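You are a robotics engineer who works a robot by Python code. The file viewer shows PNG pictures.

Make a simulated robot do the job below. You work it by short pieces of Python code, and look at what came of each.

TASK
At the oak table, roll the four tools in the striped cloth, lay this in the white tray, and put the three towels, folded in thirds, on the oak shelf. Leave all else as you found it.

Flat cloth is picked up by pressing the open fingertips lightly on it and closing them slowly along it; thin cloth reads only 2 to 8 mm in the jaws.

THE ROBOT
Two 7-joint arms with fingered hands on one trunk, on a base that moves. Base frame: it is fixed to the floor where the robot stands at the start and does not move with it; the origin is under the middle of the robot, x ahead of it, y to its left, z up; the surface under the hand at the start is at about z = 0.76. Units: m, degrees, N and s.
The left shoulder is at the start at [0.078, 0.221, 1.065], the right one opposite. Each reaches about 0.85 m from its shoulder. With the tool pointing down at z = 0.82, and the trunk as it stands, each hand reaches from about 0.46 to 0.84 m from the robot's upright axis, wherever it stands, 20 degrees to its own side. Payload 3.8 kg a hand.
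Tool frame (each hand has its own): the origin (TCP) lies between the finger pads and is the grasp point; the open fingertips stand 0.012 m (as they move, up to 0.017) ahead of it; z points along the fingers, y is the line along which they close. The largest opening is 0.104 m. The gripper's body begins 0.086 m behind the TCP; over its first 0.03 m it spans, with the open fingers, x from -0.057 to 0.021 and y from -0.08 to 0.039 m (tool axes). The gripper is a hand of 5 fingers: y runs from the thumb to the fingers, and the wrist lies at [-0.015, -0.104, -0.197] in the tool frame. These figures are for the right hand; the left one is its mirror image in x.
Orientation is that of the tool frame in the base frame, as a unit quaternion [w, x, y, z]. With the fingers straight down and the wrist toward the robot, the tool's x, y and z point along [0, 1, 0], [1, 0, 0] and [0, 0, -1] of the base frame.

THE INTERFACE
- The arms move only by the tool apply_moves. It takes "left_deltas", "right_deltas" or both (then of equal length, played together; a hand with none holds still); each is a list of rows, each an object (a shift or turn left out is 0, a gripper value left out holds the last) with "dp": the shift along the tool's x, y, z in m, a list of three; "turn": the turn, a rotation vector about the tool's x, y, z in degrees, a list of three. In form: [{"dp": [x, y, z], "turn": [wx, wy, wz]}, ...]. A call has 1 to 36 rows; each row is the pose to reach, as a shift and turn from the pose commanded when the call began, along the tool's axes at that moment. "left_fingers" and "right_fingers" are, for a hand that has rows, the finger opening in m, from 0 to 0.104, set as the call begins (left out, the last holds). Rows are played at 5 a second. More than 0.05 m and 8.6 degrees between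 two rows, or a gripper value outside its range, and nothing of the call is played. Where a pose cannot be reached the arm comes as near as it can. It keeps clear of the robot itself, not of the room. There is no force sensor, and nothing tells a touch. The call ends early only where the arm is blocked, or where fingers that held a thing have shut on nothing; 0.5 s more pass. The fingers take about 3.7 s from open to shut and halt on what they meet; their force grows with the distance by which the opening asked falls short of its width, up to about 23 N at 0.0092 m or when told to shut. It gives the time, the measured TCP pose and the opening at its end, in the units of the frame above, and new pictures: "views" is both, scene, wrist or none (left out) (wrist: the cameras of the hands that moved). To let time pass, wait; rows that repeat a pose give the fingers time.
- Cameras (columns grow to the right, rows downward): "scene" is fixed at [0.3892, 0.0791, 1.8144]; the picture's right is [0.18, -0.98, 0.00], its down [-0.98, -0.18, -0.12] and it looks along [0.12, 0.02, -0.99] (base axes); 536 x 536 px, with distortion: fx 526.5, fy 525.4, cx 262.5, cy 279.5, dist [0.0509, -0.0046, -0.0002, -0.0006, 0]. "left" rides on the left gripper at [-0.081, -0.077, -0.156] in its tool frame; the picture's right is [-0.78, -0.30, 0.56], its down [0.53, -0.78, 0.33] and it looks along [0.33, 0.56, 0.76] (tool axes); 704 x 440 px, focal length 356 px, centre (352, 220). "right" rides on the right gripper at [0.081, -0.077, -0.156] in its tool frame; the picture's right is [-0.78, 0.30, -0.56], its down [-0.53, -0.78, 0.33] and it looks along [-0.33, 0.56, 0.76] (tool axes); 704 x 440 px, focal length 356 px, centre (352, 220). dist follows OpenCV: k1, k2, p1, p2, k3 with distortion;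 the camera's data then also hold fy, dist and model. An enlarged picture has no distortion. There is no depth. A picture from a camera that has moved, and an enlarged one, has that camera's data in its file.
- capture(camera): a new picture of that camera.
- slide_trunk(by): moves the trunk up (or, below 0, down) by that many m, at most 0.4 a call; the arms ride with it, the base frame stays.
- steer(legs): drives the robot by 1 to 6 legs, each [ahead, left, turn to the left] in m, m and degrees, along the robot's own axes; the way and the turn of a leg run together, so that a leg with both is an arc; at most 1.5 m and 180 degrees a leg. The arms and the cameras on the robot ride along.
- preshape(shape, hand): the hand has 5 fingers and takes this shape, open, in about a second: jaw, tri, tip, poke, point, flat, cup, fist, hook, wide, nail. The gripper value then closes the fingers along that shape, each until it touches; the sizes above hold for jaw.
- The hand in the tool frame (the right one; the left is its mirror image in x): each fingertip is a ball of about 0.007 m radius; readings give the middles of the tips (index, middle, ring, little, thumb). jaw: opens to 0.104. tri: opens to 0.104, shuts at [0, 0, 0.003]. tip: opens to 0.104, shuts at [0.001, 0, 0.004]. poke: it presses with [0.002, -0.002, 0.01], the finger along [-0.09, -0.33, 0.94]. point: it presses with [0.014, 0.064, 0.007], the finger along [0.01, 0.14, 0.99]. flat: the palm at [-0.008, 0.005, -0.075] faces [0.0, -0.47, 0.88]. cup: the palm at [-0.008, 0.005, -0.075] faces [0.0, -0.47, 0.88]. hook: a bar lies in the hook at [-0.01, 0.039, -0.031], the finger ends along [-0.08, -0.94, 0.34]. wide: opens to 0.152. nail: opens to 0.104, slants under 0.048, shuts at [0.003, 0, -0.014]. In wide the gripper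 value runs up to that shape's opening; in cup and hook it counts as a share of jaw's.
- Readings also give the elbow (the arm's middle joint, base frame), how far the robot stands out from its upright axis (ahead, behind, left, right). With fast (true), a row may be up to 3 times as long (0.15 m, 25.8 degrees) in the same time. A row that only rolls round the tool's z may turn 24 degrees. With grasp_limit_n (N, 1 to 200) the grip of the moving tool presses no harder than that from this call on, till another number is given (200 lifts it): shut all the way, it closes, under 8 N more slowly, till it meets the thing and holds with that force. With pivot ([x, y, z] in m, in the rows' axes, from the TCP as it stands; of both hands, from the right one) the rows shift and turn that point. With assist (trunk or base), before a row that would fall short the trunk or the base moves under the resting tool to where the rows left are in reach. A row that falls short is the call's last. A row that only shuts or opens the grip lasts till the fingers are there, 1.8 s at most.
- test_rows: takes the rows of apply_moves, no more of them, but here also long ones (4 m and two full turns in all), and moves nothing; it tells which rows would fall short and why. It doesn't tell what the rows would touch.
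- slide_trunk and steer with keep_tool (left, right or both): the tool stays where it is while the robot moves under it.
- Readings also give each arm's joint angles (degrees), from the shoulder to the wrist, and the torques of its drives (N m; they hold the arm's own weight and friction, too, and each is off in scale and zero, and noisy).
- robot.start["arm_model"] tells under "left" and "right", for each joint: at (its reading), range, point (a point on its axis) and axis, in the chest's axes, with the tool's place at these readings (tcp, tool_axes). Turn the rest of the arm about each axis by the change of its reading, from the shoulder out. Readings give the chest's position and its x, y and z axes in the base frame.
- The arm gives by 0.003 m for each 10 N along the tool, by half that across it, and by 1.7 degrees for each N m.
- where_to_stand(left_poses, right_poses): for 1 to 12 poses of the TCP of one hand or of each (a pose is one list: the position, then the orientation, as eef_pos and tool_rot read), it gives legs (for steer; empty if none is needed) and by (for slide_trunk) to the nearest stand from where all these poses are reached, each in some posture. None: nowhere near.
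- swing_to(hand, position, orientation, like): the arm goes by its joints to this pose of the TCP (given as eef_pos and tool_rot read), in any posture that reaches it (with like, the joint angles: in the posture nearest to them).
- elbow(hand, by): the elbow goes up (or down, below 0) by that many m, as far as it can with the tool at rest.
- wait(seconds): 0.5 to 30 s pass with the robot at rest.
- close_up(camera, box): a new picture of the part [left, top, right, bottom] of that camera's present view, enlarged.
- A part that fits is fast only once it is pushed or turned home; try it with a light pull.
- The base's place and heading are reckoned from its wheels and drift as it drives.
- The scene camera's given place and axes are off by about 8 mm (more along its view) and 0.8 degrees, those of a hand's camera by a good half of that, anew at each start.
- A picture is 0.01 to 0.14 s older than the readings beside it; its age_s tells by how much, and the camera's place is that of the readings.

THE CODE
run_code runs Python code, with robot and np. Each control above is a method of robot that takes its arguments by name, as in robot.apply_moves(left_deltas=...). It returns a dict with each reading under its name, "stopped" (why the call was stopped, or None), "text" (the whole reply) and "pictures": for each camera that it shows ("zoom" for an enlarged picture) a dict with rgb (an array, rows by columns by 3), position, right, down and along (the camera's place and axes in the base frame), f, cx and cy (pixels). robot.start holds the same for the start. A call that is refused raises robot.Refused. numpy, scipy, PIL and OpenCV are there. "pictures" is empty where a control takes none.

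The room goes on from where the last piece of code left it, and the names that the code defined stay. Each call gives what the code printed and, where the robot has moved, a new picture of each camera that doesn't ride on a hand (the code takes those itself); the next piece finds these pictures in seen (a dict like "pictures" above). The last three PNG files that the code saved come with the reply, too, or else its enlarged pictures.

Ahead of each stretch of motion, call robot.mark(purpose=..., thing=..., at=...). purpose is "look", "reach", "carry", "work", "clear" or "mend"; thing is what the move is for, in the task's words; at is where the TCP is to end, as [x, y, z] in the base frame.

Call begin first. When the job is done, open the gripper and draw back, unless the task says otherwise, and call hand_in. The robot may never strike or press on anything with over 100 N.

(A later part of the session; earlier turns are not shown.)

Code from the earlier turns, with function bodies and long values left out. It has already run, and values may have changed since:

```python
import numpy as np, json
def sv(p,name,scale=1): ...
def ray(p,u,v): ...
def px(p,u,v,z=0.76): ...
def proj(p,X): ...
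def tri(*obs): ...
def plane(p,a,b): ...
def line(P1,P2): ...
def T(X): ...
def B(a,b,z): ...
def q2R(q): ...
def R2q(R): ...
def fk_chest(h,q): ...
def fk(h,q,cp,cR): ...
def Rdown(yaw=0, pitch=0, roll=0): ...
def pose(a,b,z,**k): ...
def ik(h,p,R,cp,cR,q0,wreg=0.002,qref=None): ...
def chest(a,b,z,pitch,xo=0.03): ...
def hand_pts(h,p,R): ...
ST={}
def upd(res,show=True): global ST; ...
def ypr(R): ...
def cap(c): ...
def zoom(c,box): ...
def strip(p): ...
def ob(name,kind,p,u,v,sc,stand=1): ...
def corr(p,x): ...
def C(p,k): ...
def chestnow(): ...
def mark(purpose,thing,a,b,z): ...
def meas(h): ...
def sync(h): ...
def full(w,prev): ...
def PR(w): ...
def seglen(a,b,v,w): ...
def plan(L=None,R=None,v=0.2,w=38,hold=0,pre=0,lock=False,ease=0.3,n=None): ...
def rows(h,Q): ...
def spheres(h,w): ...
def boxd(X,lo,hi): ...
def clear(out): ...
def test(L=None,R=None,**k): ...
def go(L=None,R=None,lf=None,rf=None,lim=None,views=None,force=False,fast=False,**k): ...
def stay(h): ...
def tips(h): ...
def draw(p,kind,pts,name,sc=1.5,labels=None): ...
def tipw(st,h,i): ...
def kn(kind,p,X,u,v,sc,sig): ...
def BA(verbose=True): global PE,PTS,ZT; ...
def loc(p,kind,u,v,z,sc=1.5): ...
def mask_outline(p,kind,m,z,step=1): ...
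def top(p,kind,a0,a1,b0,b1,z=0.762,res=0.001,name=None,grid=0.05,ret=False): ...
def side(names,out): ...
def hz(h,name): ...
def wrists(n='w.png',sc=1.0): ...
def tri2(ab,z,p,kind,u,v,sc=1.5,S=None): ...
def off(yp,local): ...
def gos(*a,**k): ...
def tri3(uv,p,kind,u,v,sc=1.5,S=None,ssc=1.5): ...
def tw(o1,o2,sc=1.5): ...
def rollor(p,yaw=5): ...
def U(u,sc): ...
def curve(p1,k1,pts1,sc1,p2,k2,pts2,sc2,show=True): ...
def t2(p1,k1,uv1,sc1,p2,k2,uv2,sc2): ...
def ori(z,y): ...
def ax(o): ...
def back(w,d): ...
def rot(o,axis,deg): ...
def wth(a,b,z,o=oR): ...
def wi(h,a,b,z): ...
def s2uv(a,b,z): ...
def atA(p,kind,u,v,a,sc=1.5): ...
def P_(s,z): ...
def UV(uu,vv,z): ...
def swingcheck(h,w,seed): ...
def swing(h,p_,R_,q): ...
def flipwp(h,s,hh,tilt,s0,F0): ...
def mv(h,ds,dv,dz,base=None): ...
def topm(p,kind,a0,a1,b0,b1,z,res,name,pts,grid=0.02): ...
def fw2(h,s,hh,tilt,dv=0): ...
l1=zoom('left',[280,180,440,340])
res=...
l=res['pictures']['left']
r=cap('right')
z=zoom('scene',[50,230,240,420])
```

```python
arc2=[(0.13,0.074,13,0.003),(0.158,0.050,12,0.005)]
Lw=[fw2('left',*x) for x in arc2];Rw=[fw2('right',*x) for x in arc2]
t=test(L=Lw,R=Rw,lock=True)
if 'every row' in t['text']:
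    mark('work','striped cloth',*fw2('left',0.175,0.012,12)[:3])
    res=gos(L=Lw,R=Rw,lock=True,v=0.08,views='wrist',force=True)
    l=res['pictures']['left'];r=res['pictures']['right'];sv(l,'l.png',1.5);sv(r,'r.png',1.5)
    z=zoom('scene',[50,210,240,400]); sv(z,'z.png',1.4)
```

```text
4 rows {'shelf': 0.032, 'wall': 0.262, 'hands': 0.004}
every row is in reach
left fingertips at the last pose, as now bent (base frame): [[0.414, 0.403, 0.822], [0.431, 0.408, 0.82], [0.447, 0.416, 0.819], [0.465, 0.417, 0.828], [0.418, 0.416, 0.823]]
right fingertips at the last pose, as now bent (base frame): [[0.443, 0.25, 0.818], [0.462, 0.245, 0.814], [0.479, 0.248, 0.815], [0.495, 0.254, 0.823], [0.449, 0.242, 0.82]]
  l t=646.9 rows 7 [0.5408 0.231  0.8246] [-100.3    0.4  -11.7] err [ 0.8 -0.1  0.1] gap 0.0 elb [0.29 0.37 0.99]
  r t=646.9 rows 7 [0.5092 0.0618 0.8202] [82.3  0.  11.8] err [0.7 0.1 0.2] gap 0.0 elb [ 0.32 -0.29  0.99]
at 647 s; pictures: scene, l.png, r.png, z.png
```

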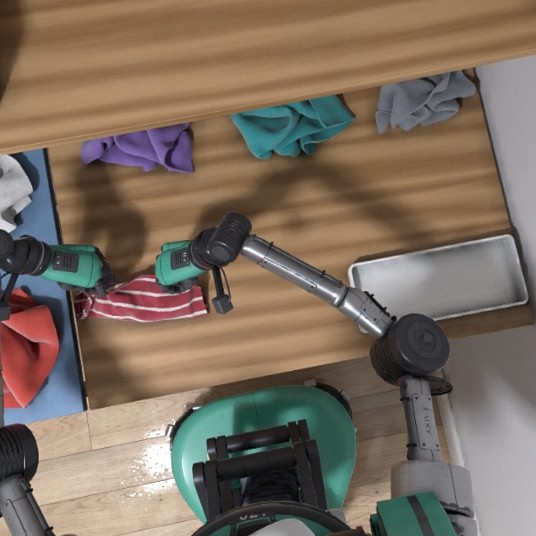

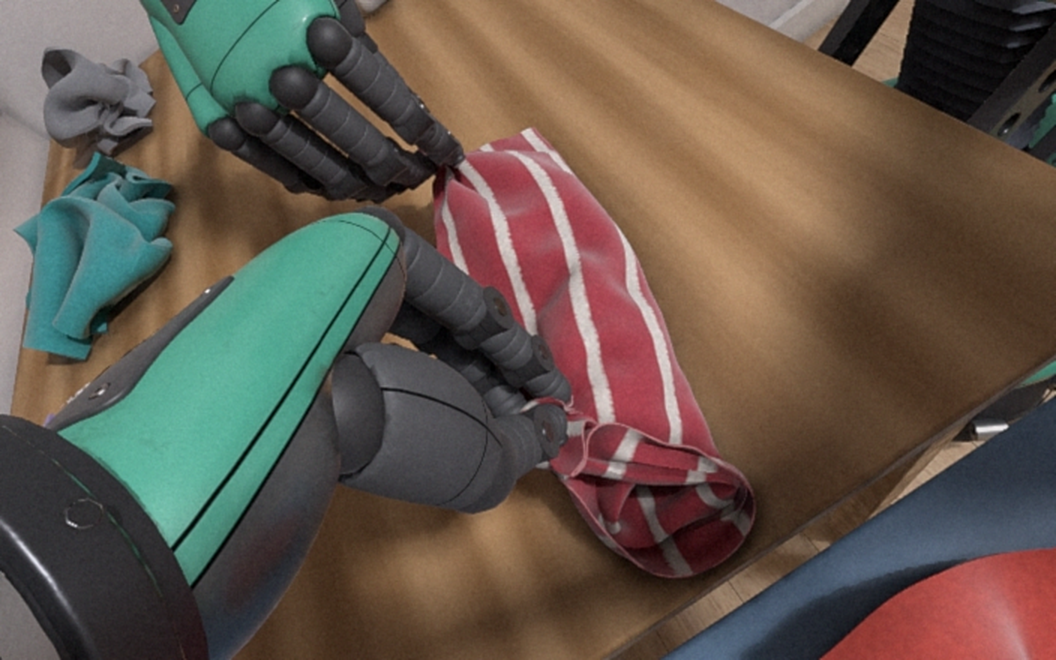

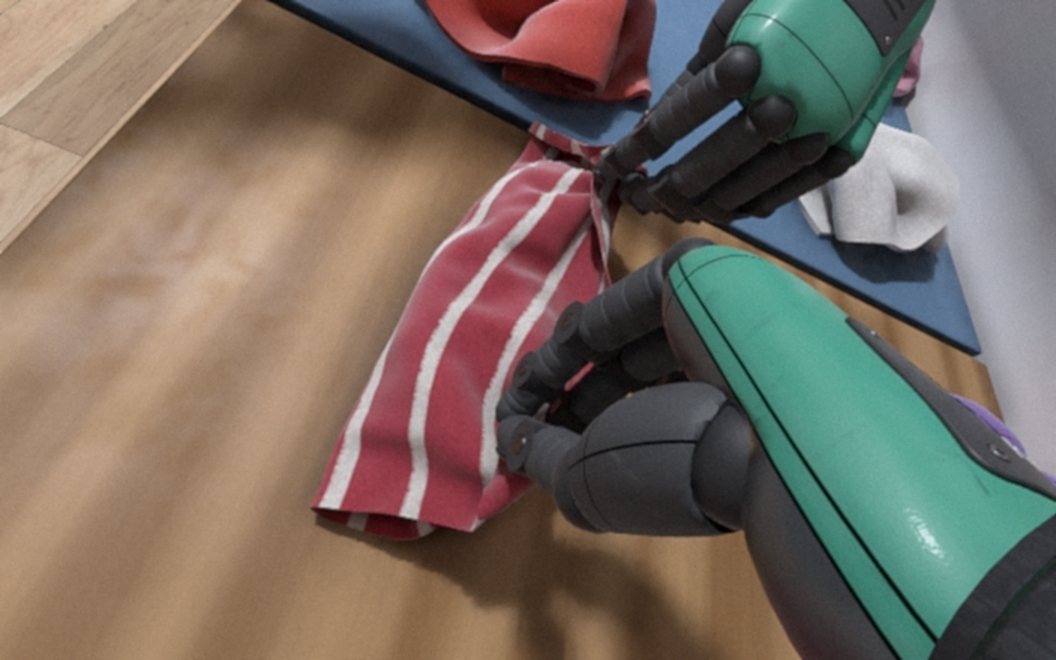

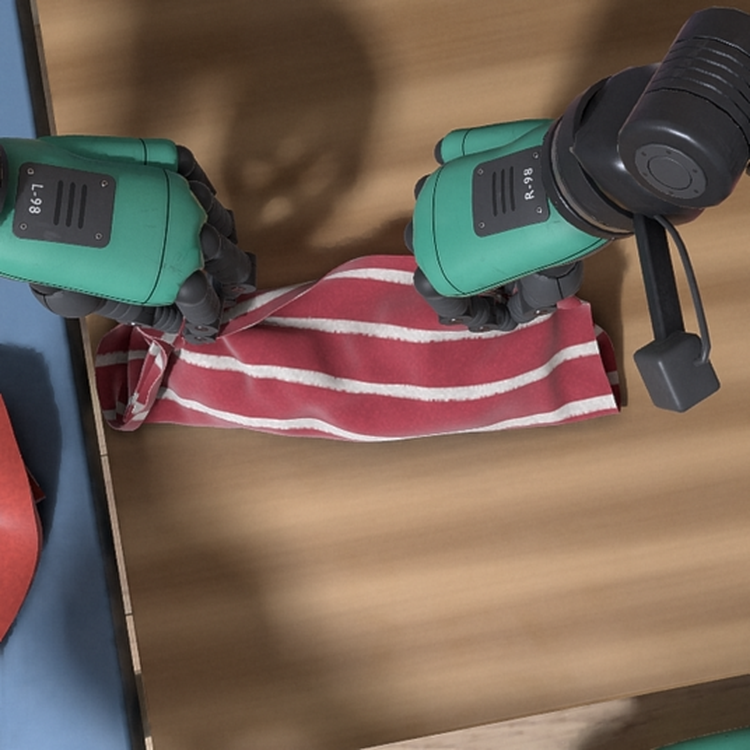

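```python
top(z,'scene',0.40,0.62,0.0,0.34,z=0.772,res=0.0004,name='ts.png',grid=0.02)
l1=zoom('left',[330,220,530,400]); sv(l1,'l1.png',1.4)
print(tips('left').round(3),tips('right').round(3))
```

```text
[[0.532 0.226 0.821]
 [0.551 0.224 0.82 ]
 [0.568 0.226 0.819]
 [0.584 0.221 0.828]
 [0.54  0.236 0.823]] [[0.504 0.073 0.818]
 [0.519 0.062 0.813]
 [0.536 0.058 0.814]
 [0.553 0.058 0.823]
 [0.507 0.064 0.82 ]]
at 647 s; pictures: ts.png, l1.png
```

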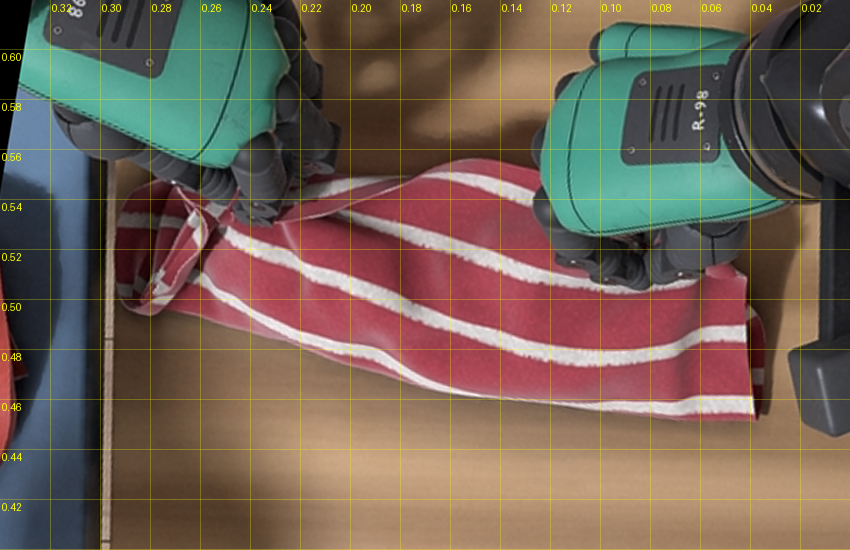

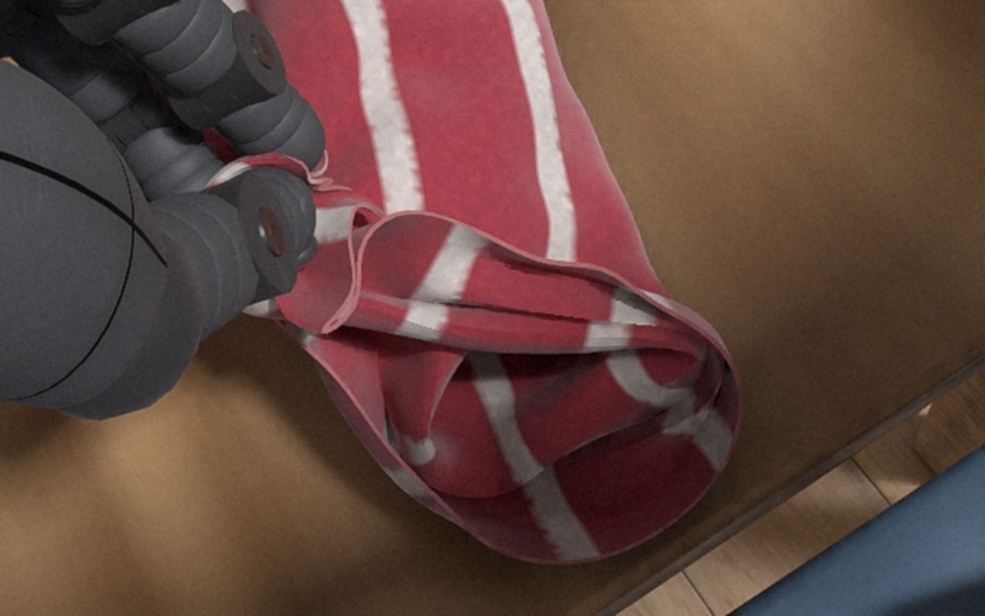

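```python
Lw=[fw2('left',0.168,0.036,12,0.007),fw2('left',0.174,0.014,12,0.009)];Rw=[fw2('right',0.174,0.036,15,0.005),fw2('right',0.182,0.013,17,0.006)]
t=test(L=Lw,R=Rw,lock=True)
if 'every row' in t['text']:
    res=gos(L=Lw,R=Rw,lock=True,v=0.06,views='wrist',force=True)
    l=res['pictures']['left'];r=res['pictures']['right'];sv(l,'l.png',1.5);sv(r,'r.png',1.5)
    z=zoom('scene',[50,210,240,400]); top(z,'scene',0.40,0.62,0.0,0.34,z=0.772,res=0.0004,name='ts.png',grid=0.02)
```

```text
3 rows {'shelf': 0.019, 'wall': 0.246, 'hands': 0.013}
every row is in reach
left fingertips at the last pose, as now bent (base frame): [[0.429, 0.41, 0.786], [0.446, 0.415, 0.784], [0.462, 0.424, 0.783], [0.48, 0.424, 0.792], [0.433, 0.423, 0.787]]
right fingertips at the last pose, as now bent (base frame): [[0.467, 0.254, 0.781], [0.485, 0.249, 0.776], [0.502, 0.252, 0.775], [0.519, 0.258, 0.782], [0.473, 0.246, 0.783]]
  l t=648.6 rows 6 [0.5576 0.2326 0.7891] [-100.3    0.4  -11.7] err [ 1.2 -0.   0.6] gap 0.0 elb [0.3  0.34 0.99]
  r t=648.6 rows 6 [0.5327 0.0572 0.7832] [82.4 -0.1 16.6] err [0.7 0.1 0.2] gap 0.0 elb [ 0.32 -0.25  0.99]
at 650 s; pictures: scene, l.png, r.png, ts.png
```

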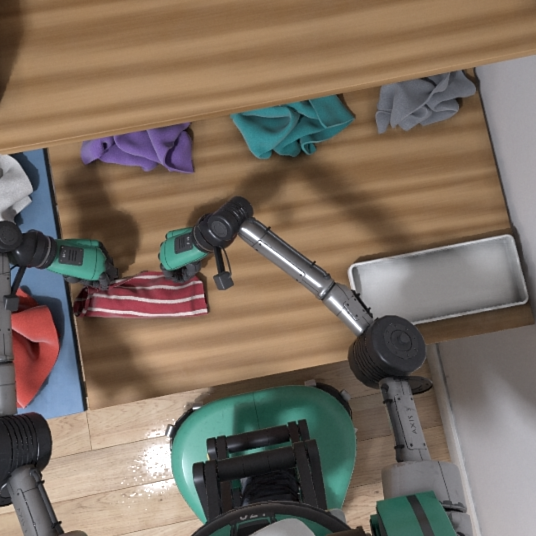

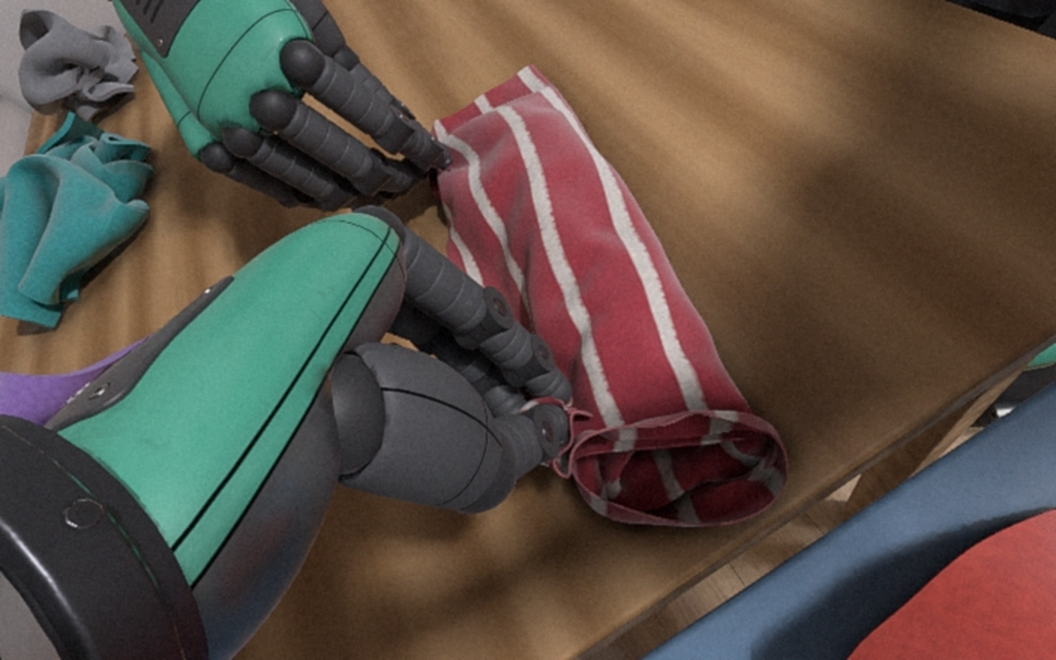

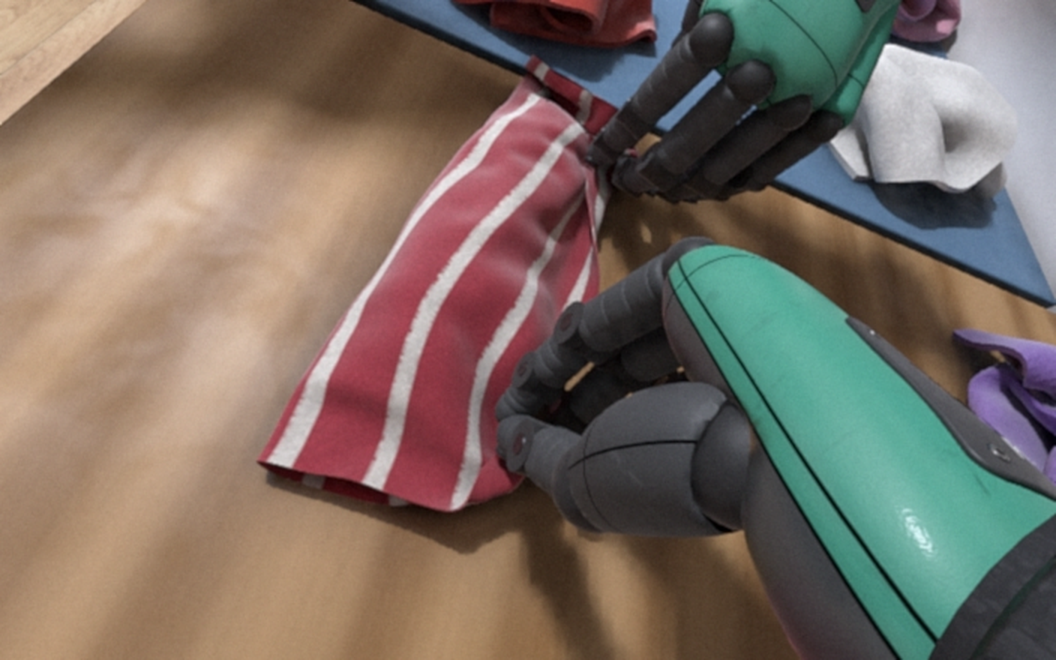

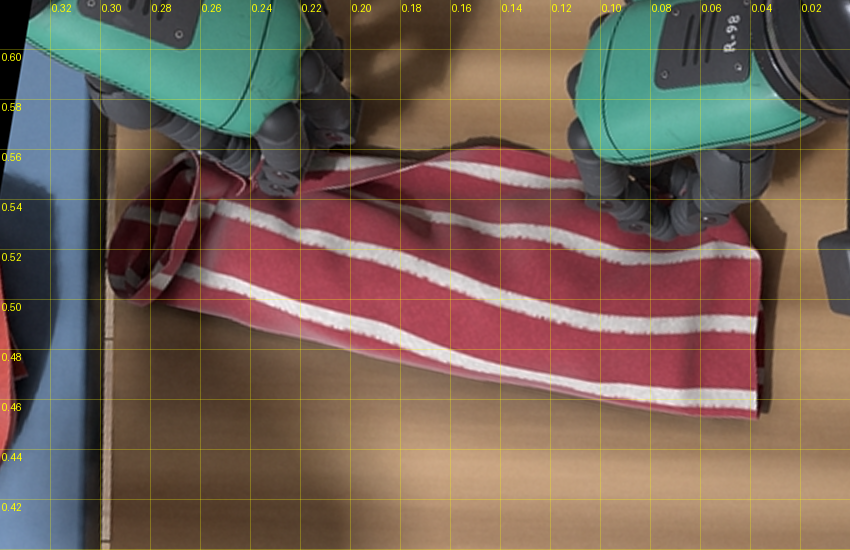

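```python
mark('clear','striped cloth',*fw2('left',0.215,0.05,0,0.02)[:3])
res=gos(L=[fw2('left',0.178,0.010,12,0.016)],R=[fw2('right',0.190,0.009,17,0.012)],lf=0.03,rf=0.03,n=6,ease=0,force=True)
Lw=[fw2('left',0.198,0.010,8,0.018),fw2('left',0.212,0.025,2,0.02),fw2('left',0.205,0.065,-5,0.025)]
Rw=[fw2('right',0.210,0.009,13,0.014),fw2('right',0.225,0.025,6,0.016),fw2('right',0.222,0.07,-3,0.025)]
t=test(L=Lw,R=Rw,lock=True)
if 'every row' in t['text']:
    res=gos(L=Lw,R=Rw,lock=True,v=0.08,views='wrist',force=True)
    l=res['pictures']['left'];r=res['pictures']['right'];sv(l,'l.png',1.5);sv(r,'r.png',1.5)
    z=zoom('scene',[50,210,240,400]); top(z,'scene',0.40,0.62,0.0,0.34,z=0.772,res=0.0004,name='ts.png',grid=0.02)
```

```text
l t=651.5 rows 6 [0.5625 0.2388 0.7847] [-100.3    0.4  -11.7] err [ 1.1 -0.1  0.2] gap 0.0292 elb [0.31 0.34 1.  ]
  r t=651.5 rows 6 [0.5392 0.0498 0.7792] [82.3 -0.  16.6] err [ 0.1 -0.2  0.2] gap 0.032 elb [ 0.32 -0.25  0.99]
5 rows {'shelf': 0.006, 'wall': 0.234, 'hands': 0.033}
every row is in reach
left fingertips at the last pose, as now bent (base frame): [[0.461, 0.418, 0.836], [0.477, 0.421, 0.837], [0.493, 0.423, 0.843], [0.507, 0.424, 0.856], [0.458, 0.464, 0.837]]
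right fingertips at the last pose, as now bent (base frame): [[0.508, 0.255, 0.836], [0.525, 0.26, 0.838], [0.541, 0.265, 0.842], [0.554, 0.269, 0.855], [0.524, 0.214, 0.838]]
  l t=653.6 rows 8 [0.5902 0.2442 0.8394] [-100.3    0.1    4.9] err [ 0.7  0.4 -0.1] gap 0.0292 elb [0.28 0.38 1.  ]
  r t=653.6 rows 8 [0.5693 0.0318 0.8402] [82.2 -0.3 -3.3] err [ 0.5 -0.5  0.2] gap 0.032 elb [ 0.32 -0.3   1.01]
at 654 s; pictures: scene, l.png, r.png, ts.png
```

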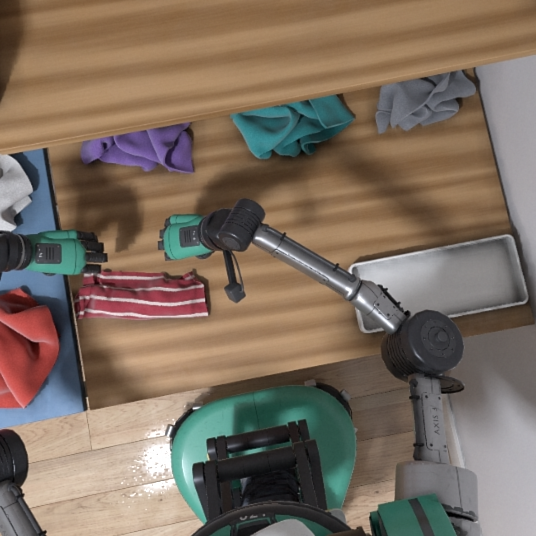

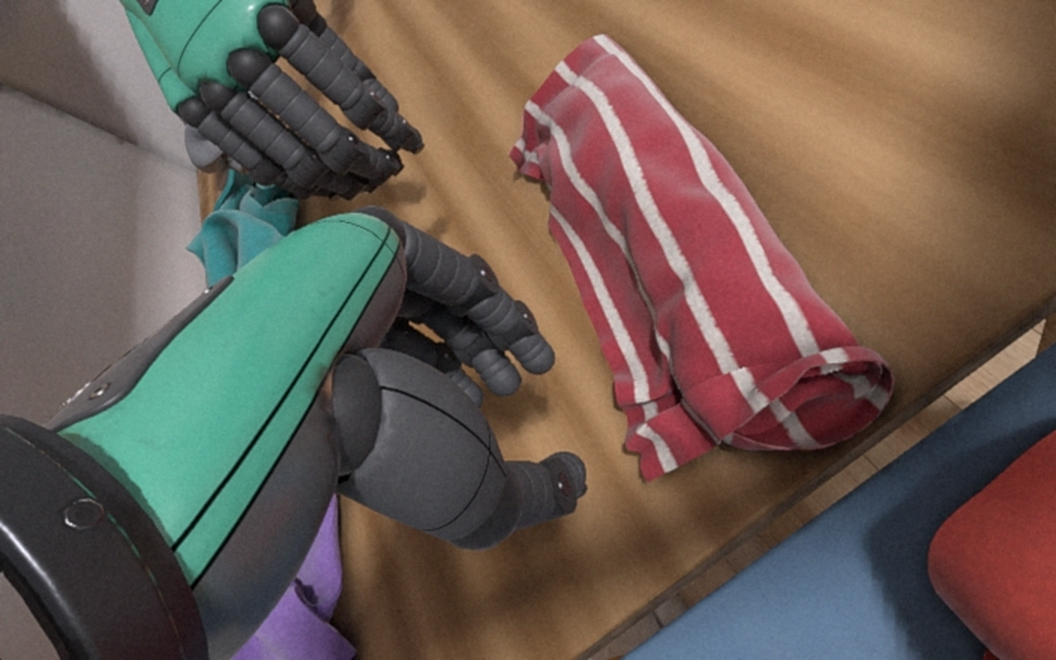

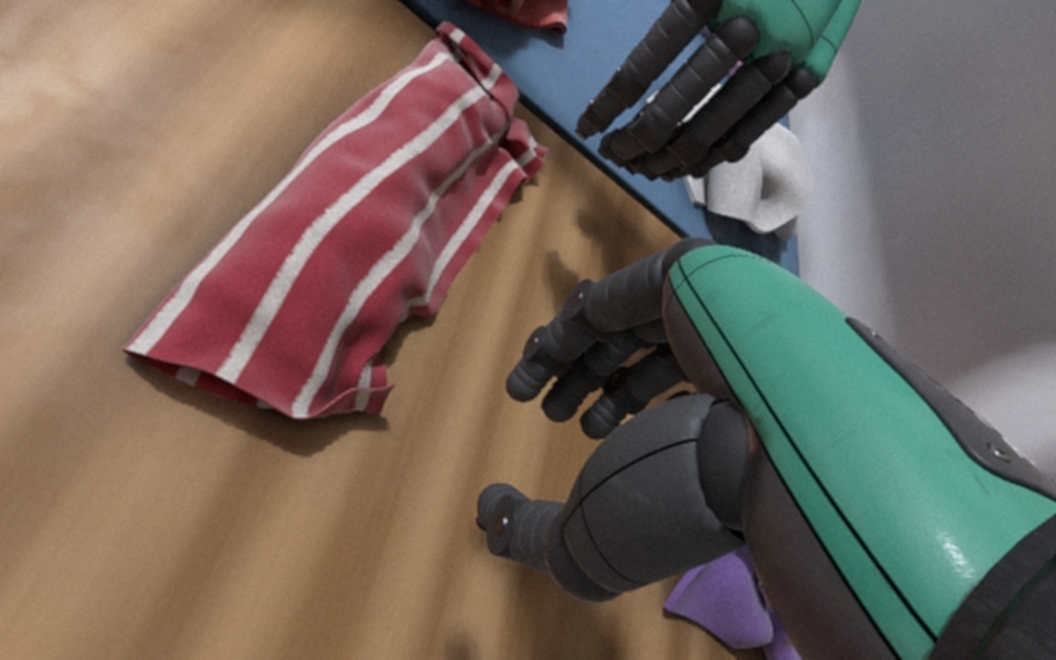

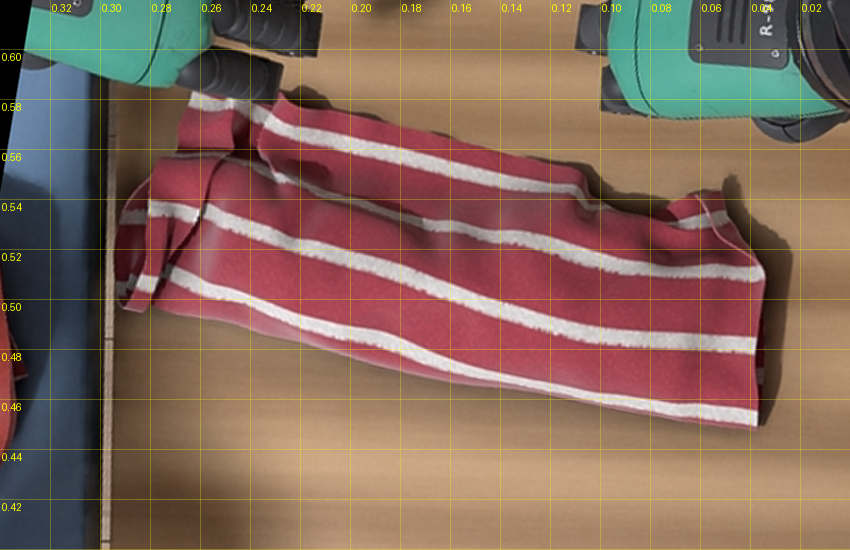

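```python
G=(0.4975,0.168,0.7695,-10.5,0,0)
Rw=[(0.555,0.07,0.87,50,0,0),(0.515,0.14,0.865,10,0,0),(G[0],G[1],0.835)+G[3:]]
Lw=[(0.585,0.30,0.885,-97,0,15),(0.57,0.37,0.92,-95,0,30)]
t=test(L=Lw,R=Rw)
q=np.array(ST['right_joint angles']);print(q,ST['left_joint angles'])
for w in Rw+[G,(0.49,0.12,0.83,-10,0,0),(0.45,-0.15,0.85,-10,0,0),(0.40,-0.41,0.82,0,0,0),(0.425,-0.41,0.775,0,0,0)]:
    p_,R_=PR(w);q,e,m,P=ik('right',p_,R_,*chestnow(),q);print(np.round(w,3),q.round(),round(e,4),round(m),T(P[3]).round(2))
t=test(R=Rw+[G,(0.49,0.12,0.83,-10,0,0),(0.45,-0.15,0.85,-10,0,0),(0.40,-0.41,0.82,0,0,0),(0.425,-0.41,0.775,0,0,0)],L=Lw)
```

```text
14 rows {'shelf': 0.042, 'wall': 0.272, 'hands': 0.054}
every row is in reach
left fingertips at the last pose, as now bent (base frame): [[0.401, 0.53, 0.913], [0.415, 0.534, 0.922], [0.427, 0.536, 0.934], [0.434, 0.536, 0.952], [0.393, 0.575, 0.917]]
right fingertips at the last pose, as now bent (base frame): [[0.423, 0.346, 0.831], [0.427, 0.33, 0.832], [0.431, 0.313, 0.835], [0.435, 0.299, 0.847], [0.381, 0.332, 0.832]]
[ 77.   20.7 -67.5  76.   83.8 -65.  -37.2] [67.7, 37.4, -40.9, 61.6, 91.3, -93.8, -87.3]
[ 0.555  0.07   0.87  50.     0.     0.   ] [ 73.  17. -62.  89.  55. -70.  11.] 0.0 40 [ 0.32 -0.28  0.99]
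[ 0.515  0.14   0.865 10.     0.     0.   ] [ 80.   3. -77.  89.  34. -87.  69.] 0.0 26 [ 0.34 -0.21  1.01]
[  0.498   0.168   0.835 -10.5     0.      0.   ] [ 84.  -8. -87.  77.  36. -94.  93.] 0.0 15 [ 0.33 -0.15  1.03]
[  0.498   0.168   0.77  -10.5     0.      0.   ] [ 68. -10. -80.  73.  17. -92.  87.] 0.0 13 [ 0.3  -0.14  0.96]
[  0.49   0.12   0.83 -10.     0.     0.  ] [ 84.   2. -88.  90.  37. -95.  95.] 0.0 20 [ 0.34 -0.2   1.03]
[  0.45  -0.15   0.85 -10.     0.     0.  ] [ 67.  56. -69. 133.  35. -91.  80.] 0.0 11 [ 0.22 -0.45  1.02]
[ 0.4  -0.41  0.82  0.    0.    0.  ] [ 41. 112. -60. 128.  58. -26.  47.] 0.0 16 [ 0.03 -0.5   1.19]
[ 0.425 -0.41   0.775  0.     0.     0.   ] [ 32. 102. -54. 121.  49. -26.  52.] 0.0 23 [ 0.06 -0.51  1.16]
37 rows {'shelf': 0.04, 'wall': 0.135, 'hands': 0.039}
every row is in reach
left fingertips at the last pose, as now bent (base frame): [[0.401, 0.53, 0.913], [0.415, 0.534, 0.922], [0.427, 0.536, 0.934], [0.434, 0.536, 0.952], [0.393, 0.575, 0.917]]
right fingertips at the last pose, as now bent (base frame): [[0.563, -0.215, 0.772], [0.571, -0.231, 0.773], [0.578, -0.246, 0.776], [0.584, -0.26, 0.788], [0.525, -0.237, 0.773]]
at 654 s; pictures: scene
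```

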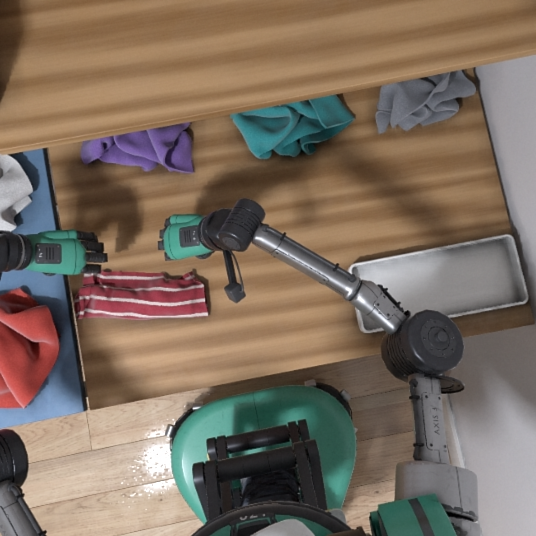

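```python
mark('reach','striped cloth roll',*G[:3])
res=gos(L=Lw,R=Rw,rf=0.088,v=0.15,w=38,views='wrist')
l=res['pictures']['left'];r=res['pictures']['right'];sv(l,'l.png',1.5);sv(r,'r.png',1.5)
print(tips('right').round(4),ST['right_joint angles'])
topm(r,'right',0.40,0.62,0.0,0.34,0.765,0.0004,'tr.png',tips('right'))
```

```text
l t=657.2 rows 14 [0.5706 0.3701 0.9197] [-94.8   0.7  30.2] err [ 0.6  0.1 -0.3] gap 0.0292 elb [0.17 0.48 1.02]
  r t=657.2 rows 14 [0.4979 0.1676 0.8348] [-10.3   0.3  -0.2] err [ 0.4 -0.4 -0.2] gap 0.0864 elb [ 0.33 -0.15  1.03]
[[0.5497 0.1638 0.8307]
 [0.5456 0.1476 0.8306]
 [0.5435 0.1313 0.8353]
 [0.5406 0.1161 0.8509]
 [0.4461 0.1766 0.8312]] [82.8, -8.3, -86.0, 77.8, 34.2, -95.3, 92.4]
at 657 s; pictures: scene, l.png, r.png, tr.png
```

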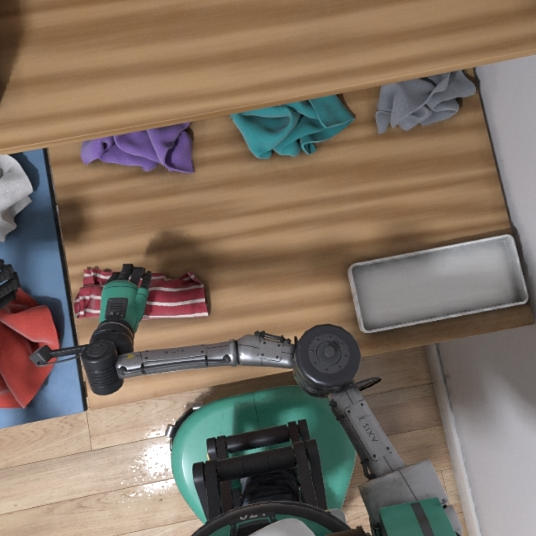

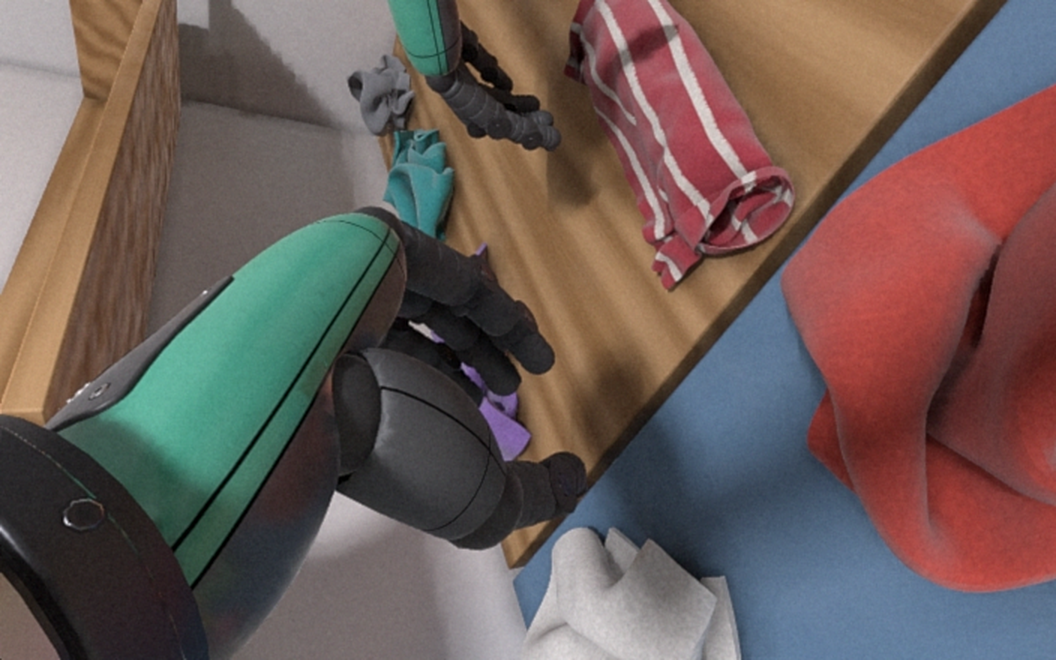

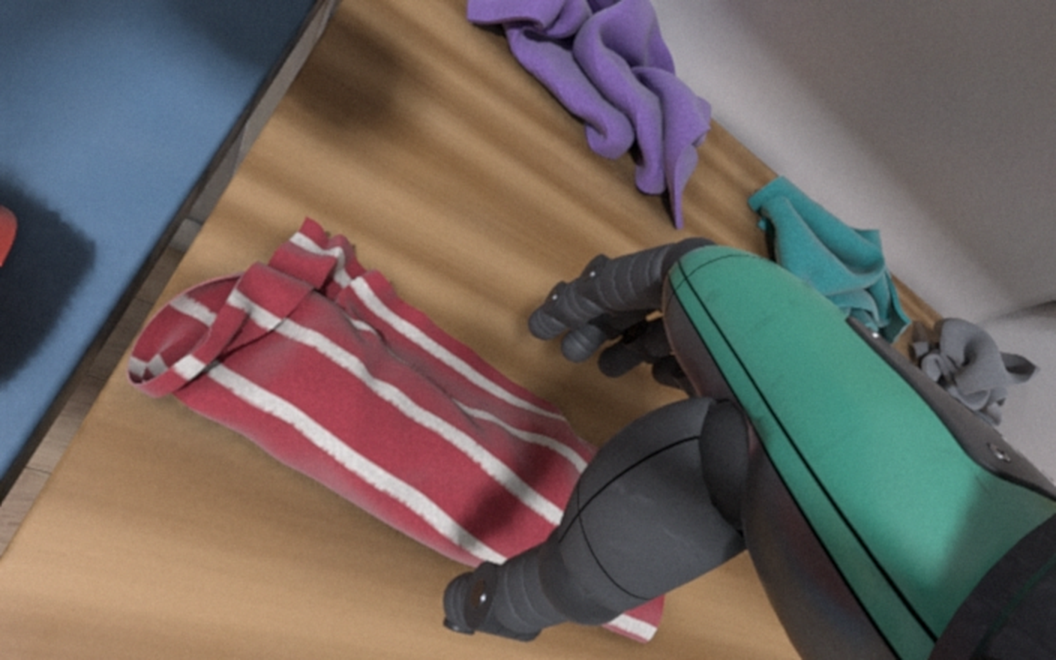

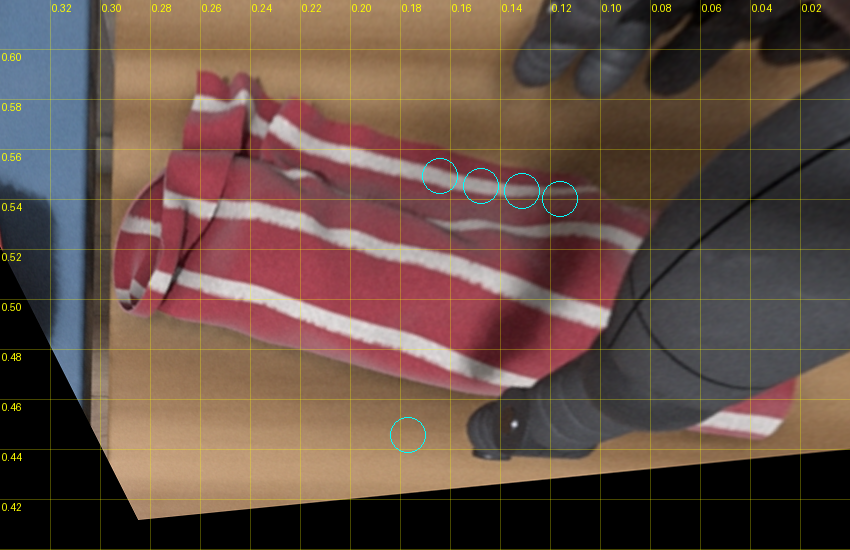

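```python
res=gos(R=[(0.4972,0.1665,0.7685)],v=0.08)
print(tips('right').round(4))
res=gos(R=[(0.4972,0.1665,0.7692)],rf=0.05,lim=16,n=6,ease=0,views='wrist')
print(tips('right').round(4))
r=res['pictures']['right'];sv(r,'r.png',1.5)
l1=zoom('left',[280,0,560,200]);sv(l1,'l1.png',1.4)
```

```text
r t=658.8 rows 6 [0.4969 0.1667 0.7679] [-10.3   0.1  -0.2] err [-0.3  0.2 -0.6] gap 0.0864 elb [ 0.32 -0.15  1.  ]
[[0.5487 0.1629 0.7636]
 [0.5446 0.1467 0.7636]
 [0.5425 0.1304 0.7682]
 [0.5396 0.1151 0.7839]
 [0.4451 0.1757 0.7645]]
  r t=661.1 rows 6 [0.4976 0.1665 0.7687] [-10.3   0.1  -0.2] err [ 0.4  0.  -0.5] gap 0.0504 elb [ 0.32 -0.15  1.  ]
[[0.5303 0.1665 0.7653]
 [0.5278 0.1498 0.7647]
 [0.5235 0.134  0.7688]
 [0.5181 0.1202 0.7808]
 [0.4642 0.1727 0.7657]]
at 661 s; pictures: scene, r.png, l1.png
```

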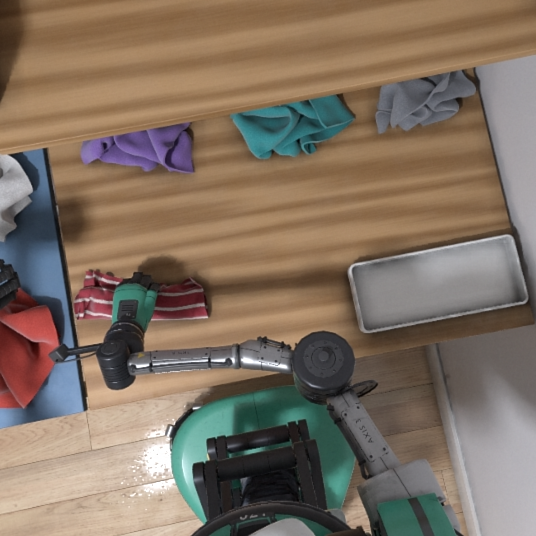

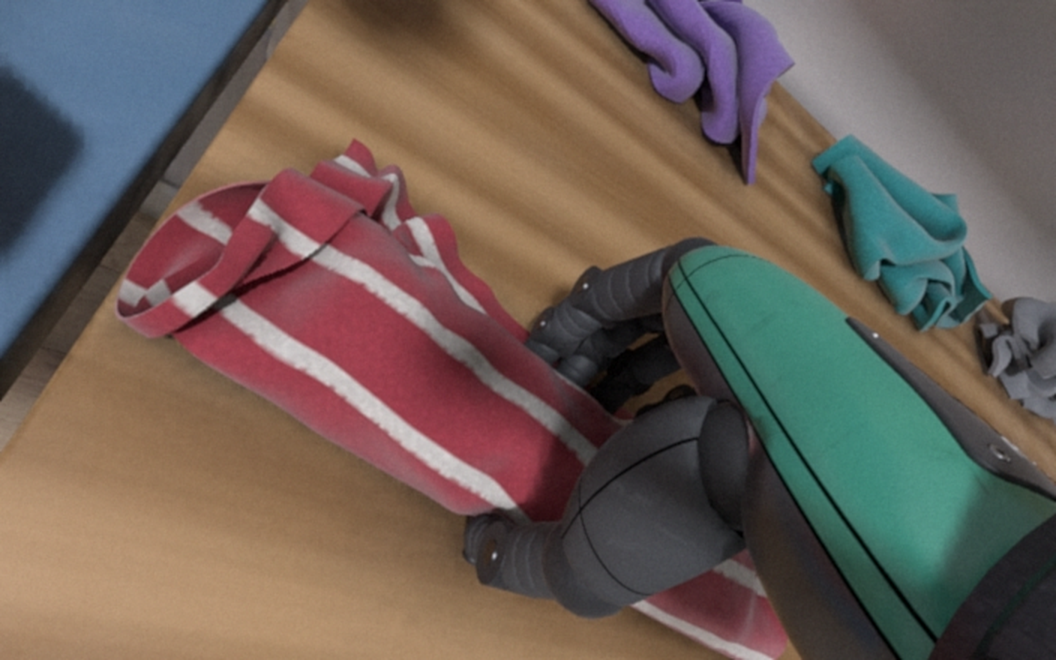

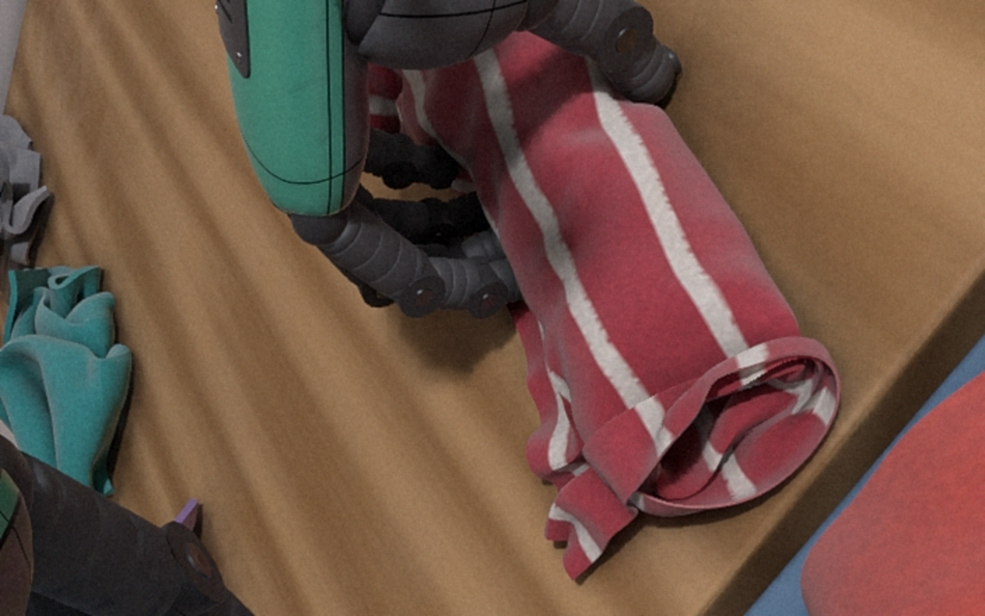

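```python
res=gos(R=[(0.4972,0.1665,0.7690)],rf=0.0,lim=16,n=4,hold=2,ease=0,views='wrist')
print(tips('right').round(4))
r=res['pictures']['right'];sv(r,'r.png',1.5)
l1=zoom('left',[280,0,560,200]);sv(l1,'l1.png',1.4)
```

```text
r t=662.7 rows 6 [0.4974 0.1665 0.7689] [-10.3   0.2  -0.3] err [ 0.2  0.  -0.1] gap 0.048 elb [ 0.32 -0.15  1.  ]
[[0.5301 0.1665 0.7655]
 [0.5269 0.1503 0.7649]
 [0.5233 0.1336 0.7682]
 [0.5179 0.1202 0.7811]
 [0.4647 0.1713 0.766 ]]
at 663 s; pictures: scene, r.png, l1.png
```

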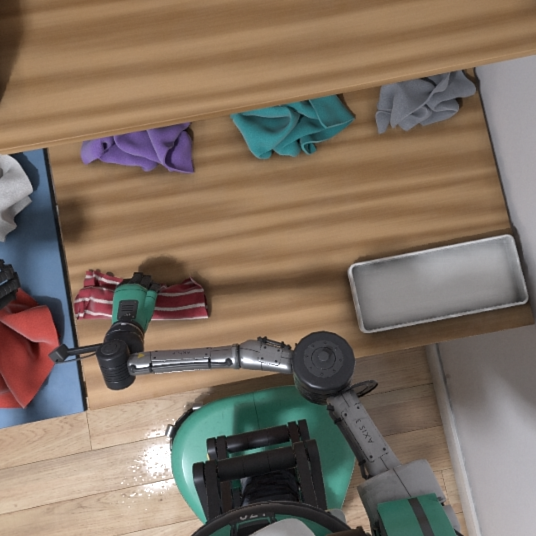

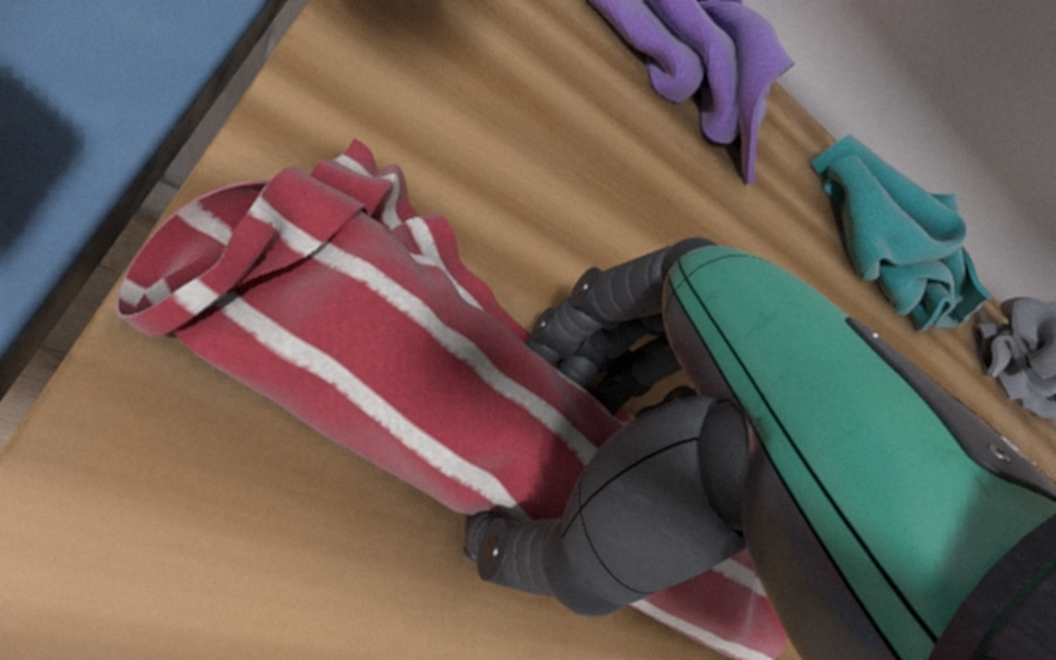

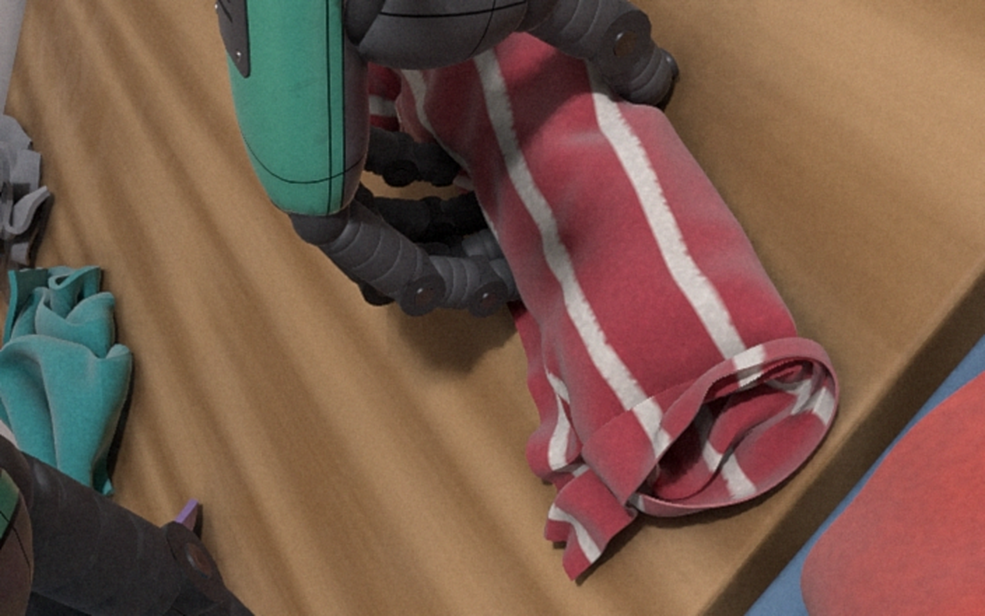

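```python
mark('carry','striped cloth roll',0.425,-0.415,0.775)
res=gos(R=[(0.4972,0.1665,0.789)],n=5,views='wrist')
print(tips('right').round(4))
r=res['pictures']['right'];sv(r,'r.png',1.5)
l1=zoom('left',[280,0,560,200]);sv(l1,'l1.png',1.4)
z=zoom('scene',[50,210,240,400]);sv(z,'z.png',1.3)
```

```text
r t=664.2 rows 5 [0.4974 0.1663 0.7888] [-10.3   0.1  -0.2] err [ 0.2 -0.2 -0.2] gap 0.048 elb [ 0.33 -0.15  1.01]
[[0.5301 0.1663 0.7854]
 [0.5269 0.1501 0.7847]
 [0.5233 0.1334 0.7881]
 [0.5179 0.12   0.8009]
 [0.4647 0.1711 0.7859]]
at 664 s; pictures: scene, r.png, l1.png, z.png
```

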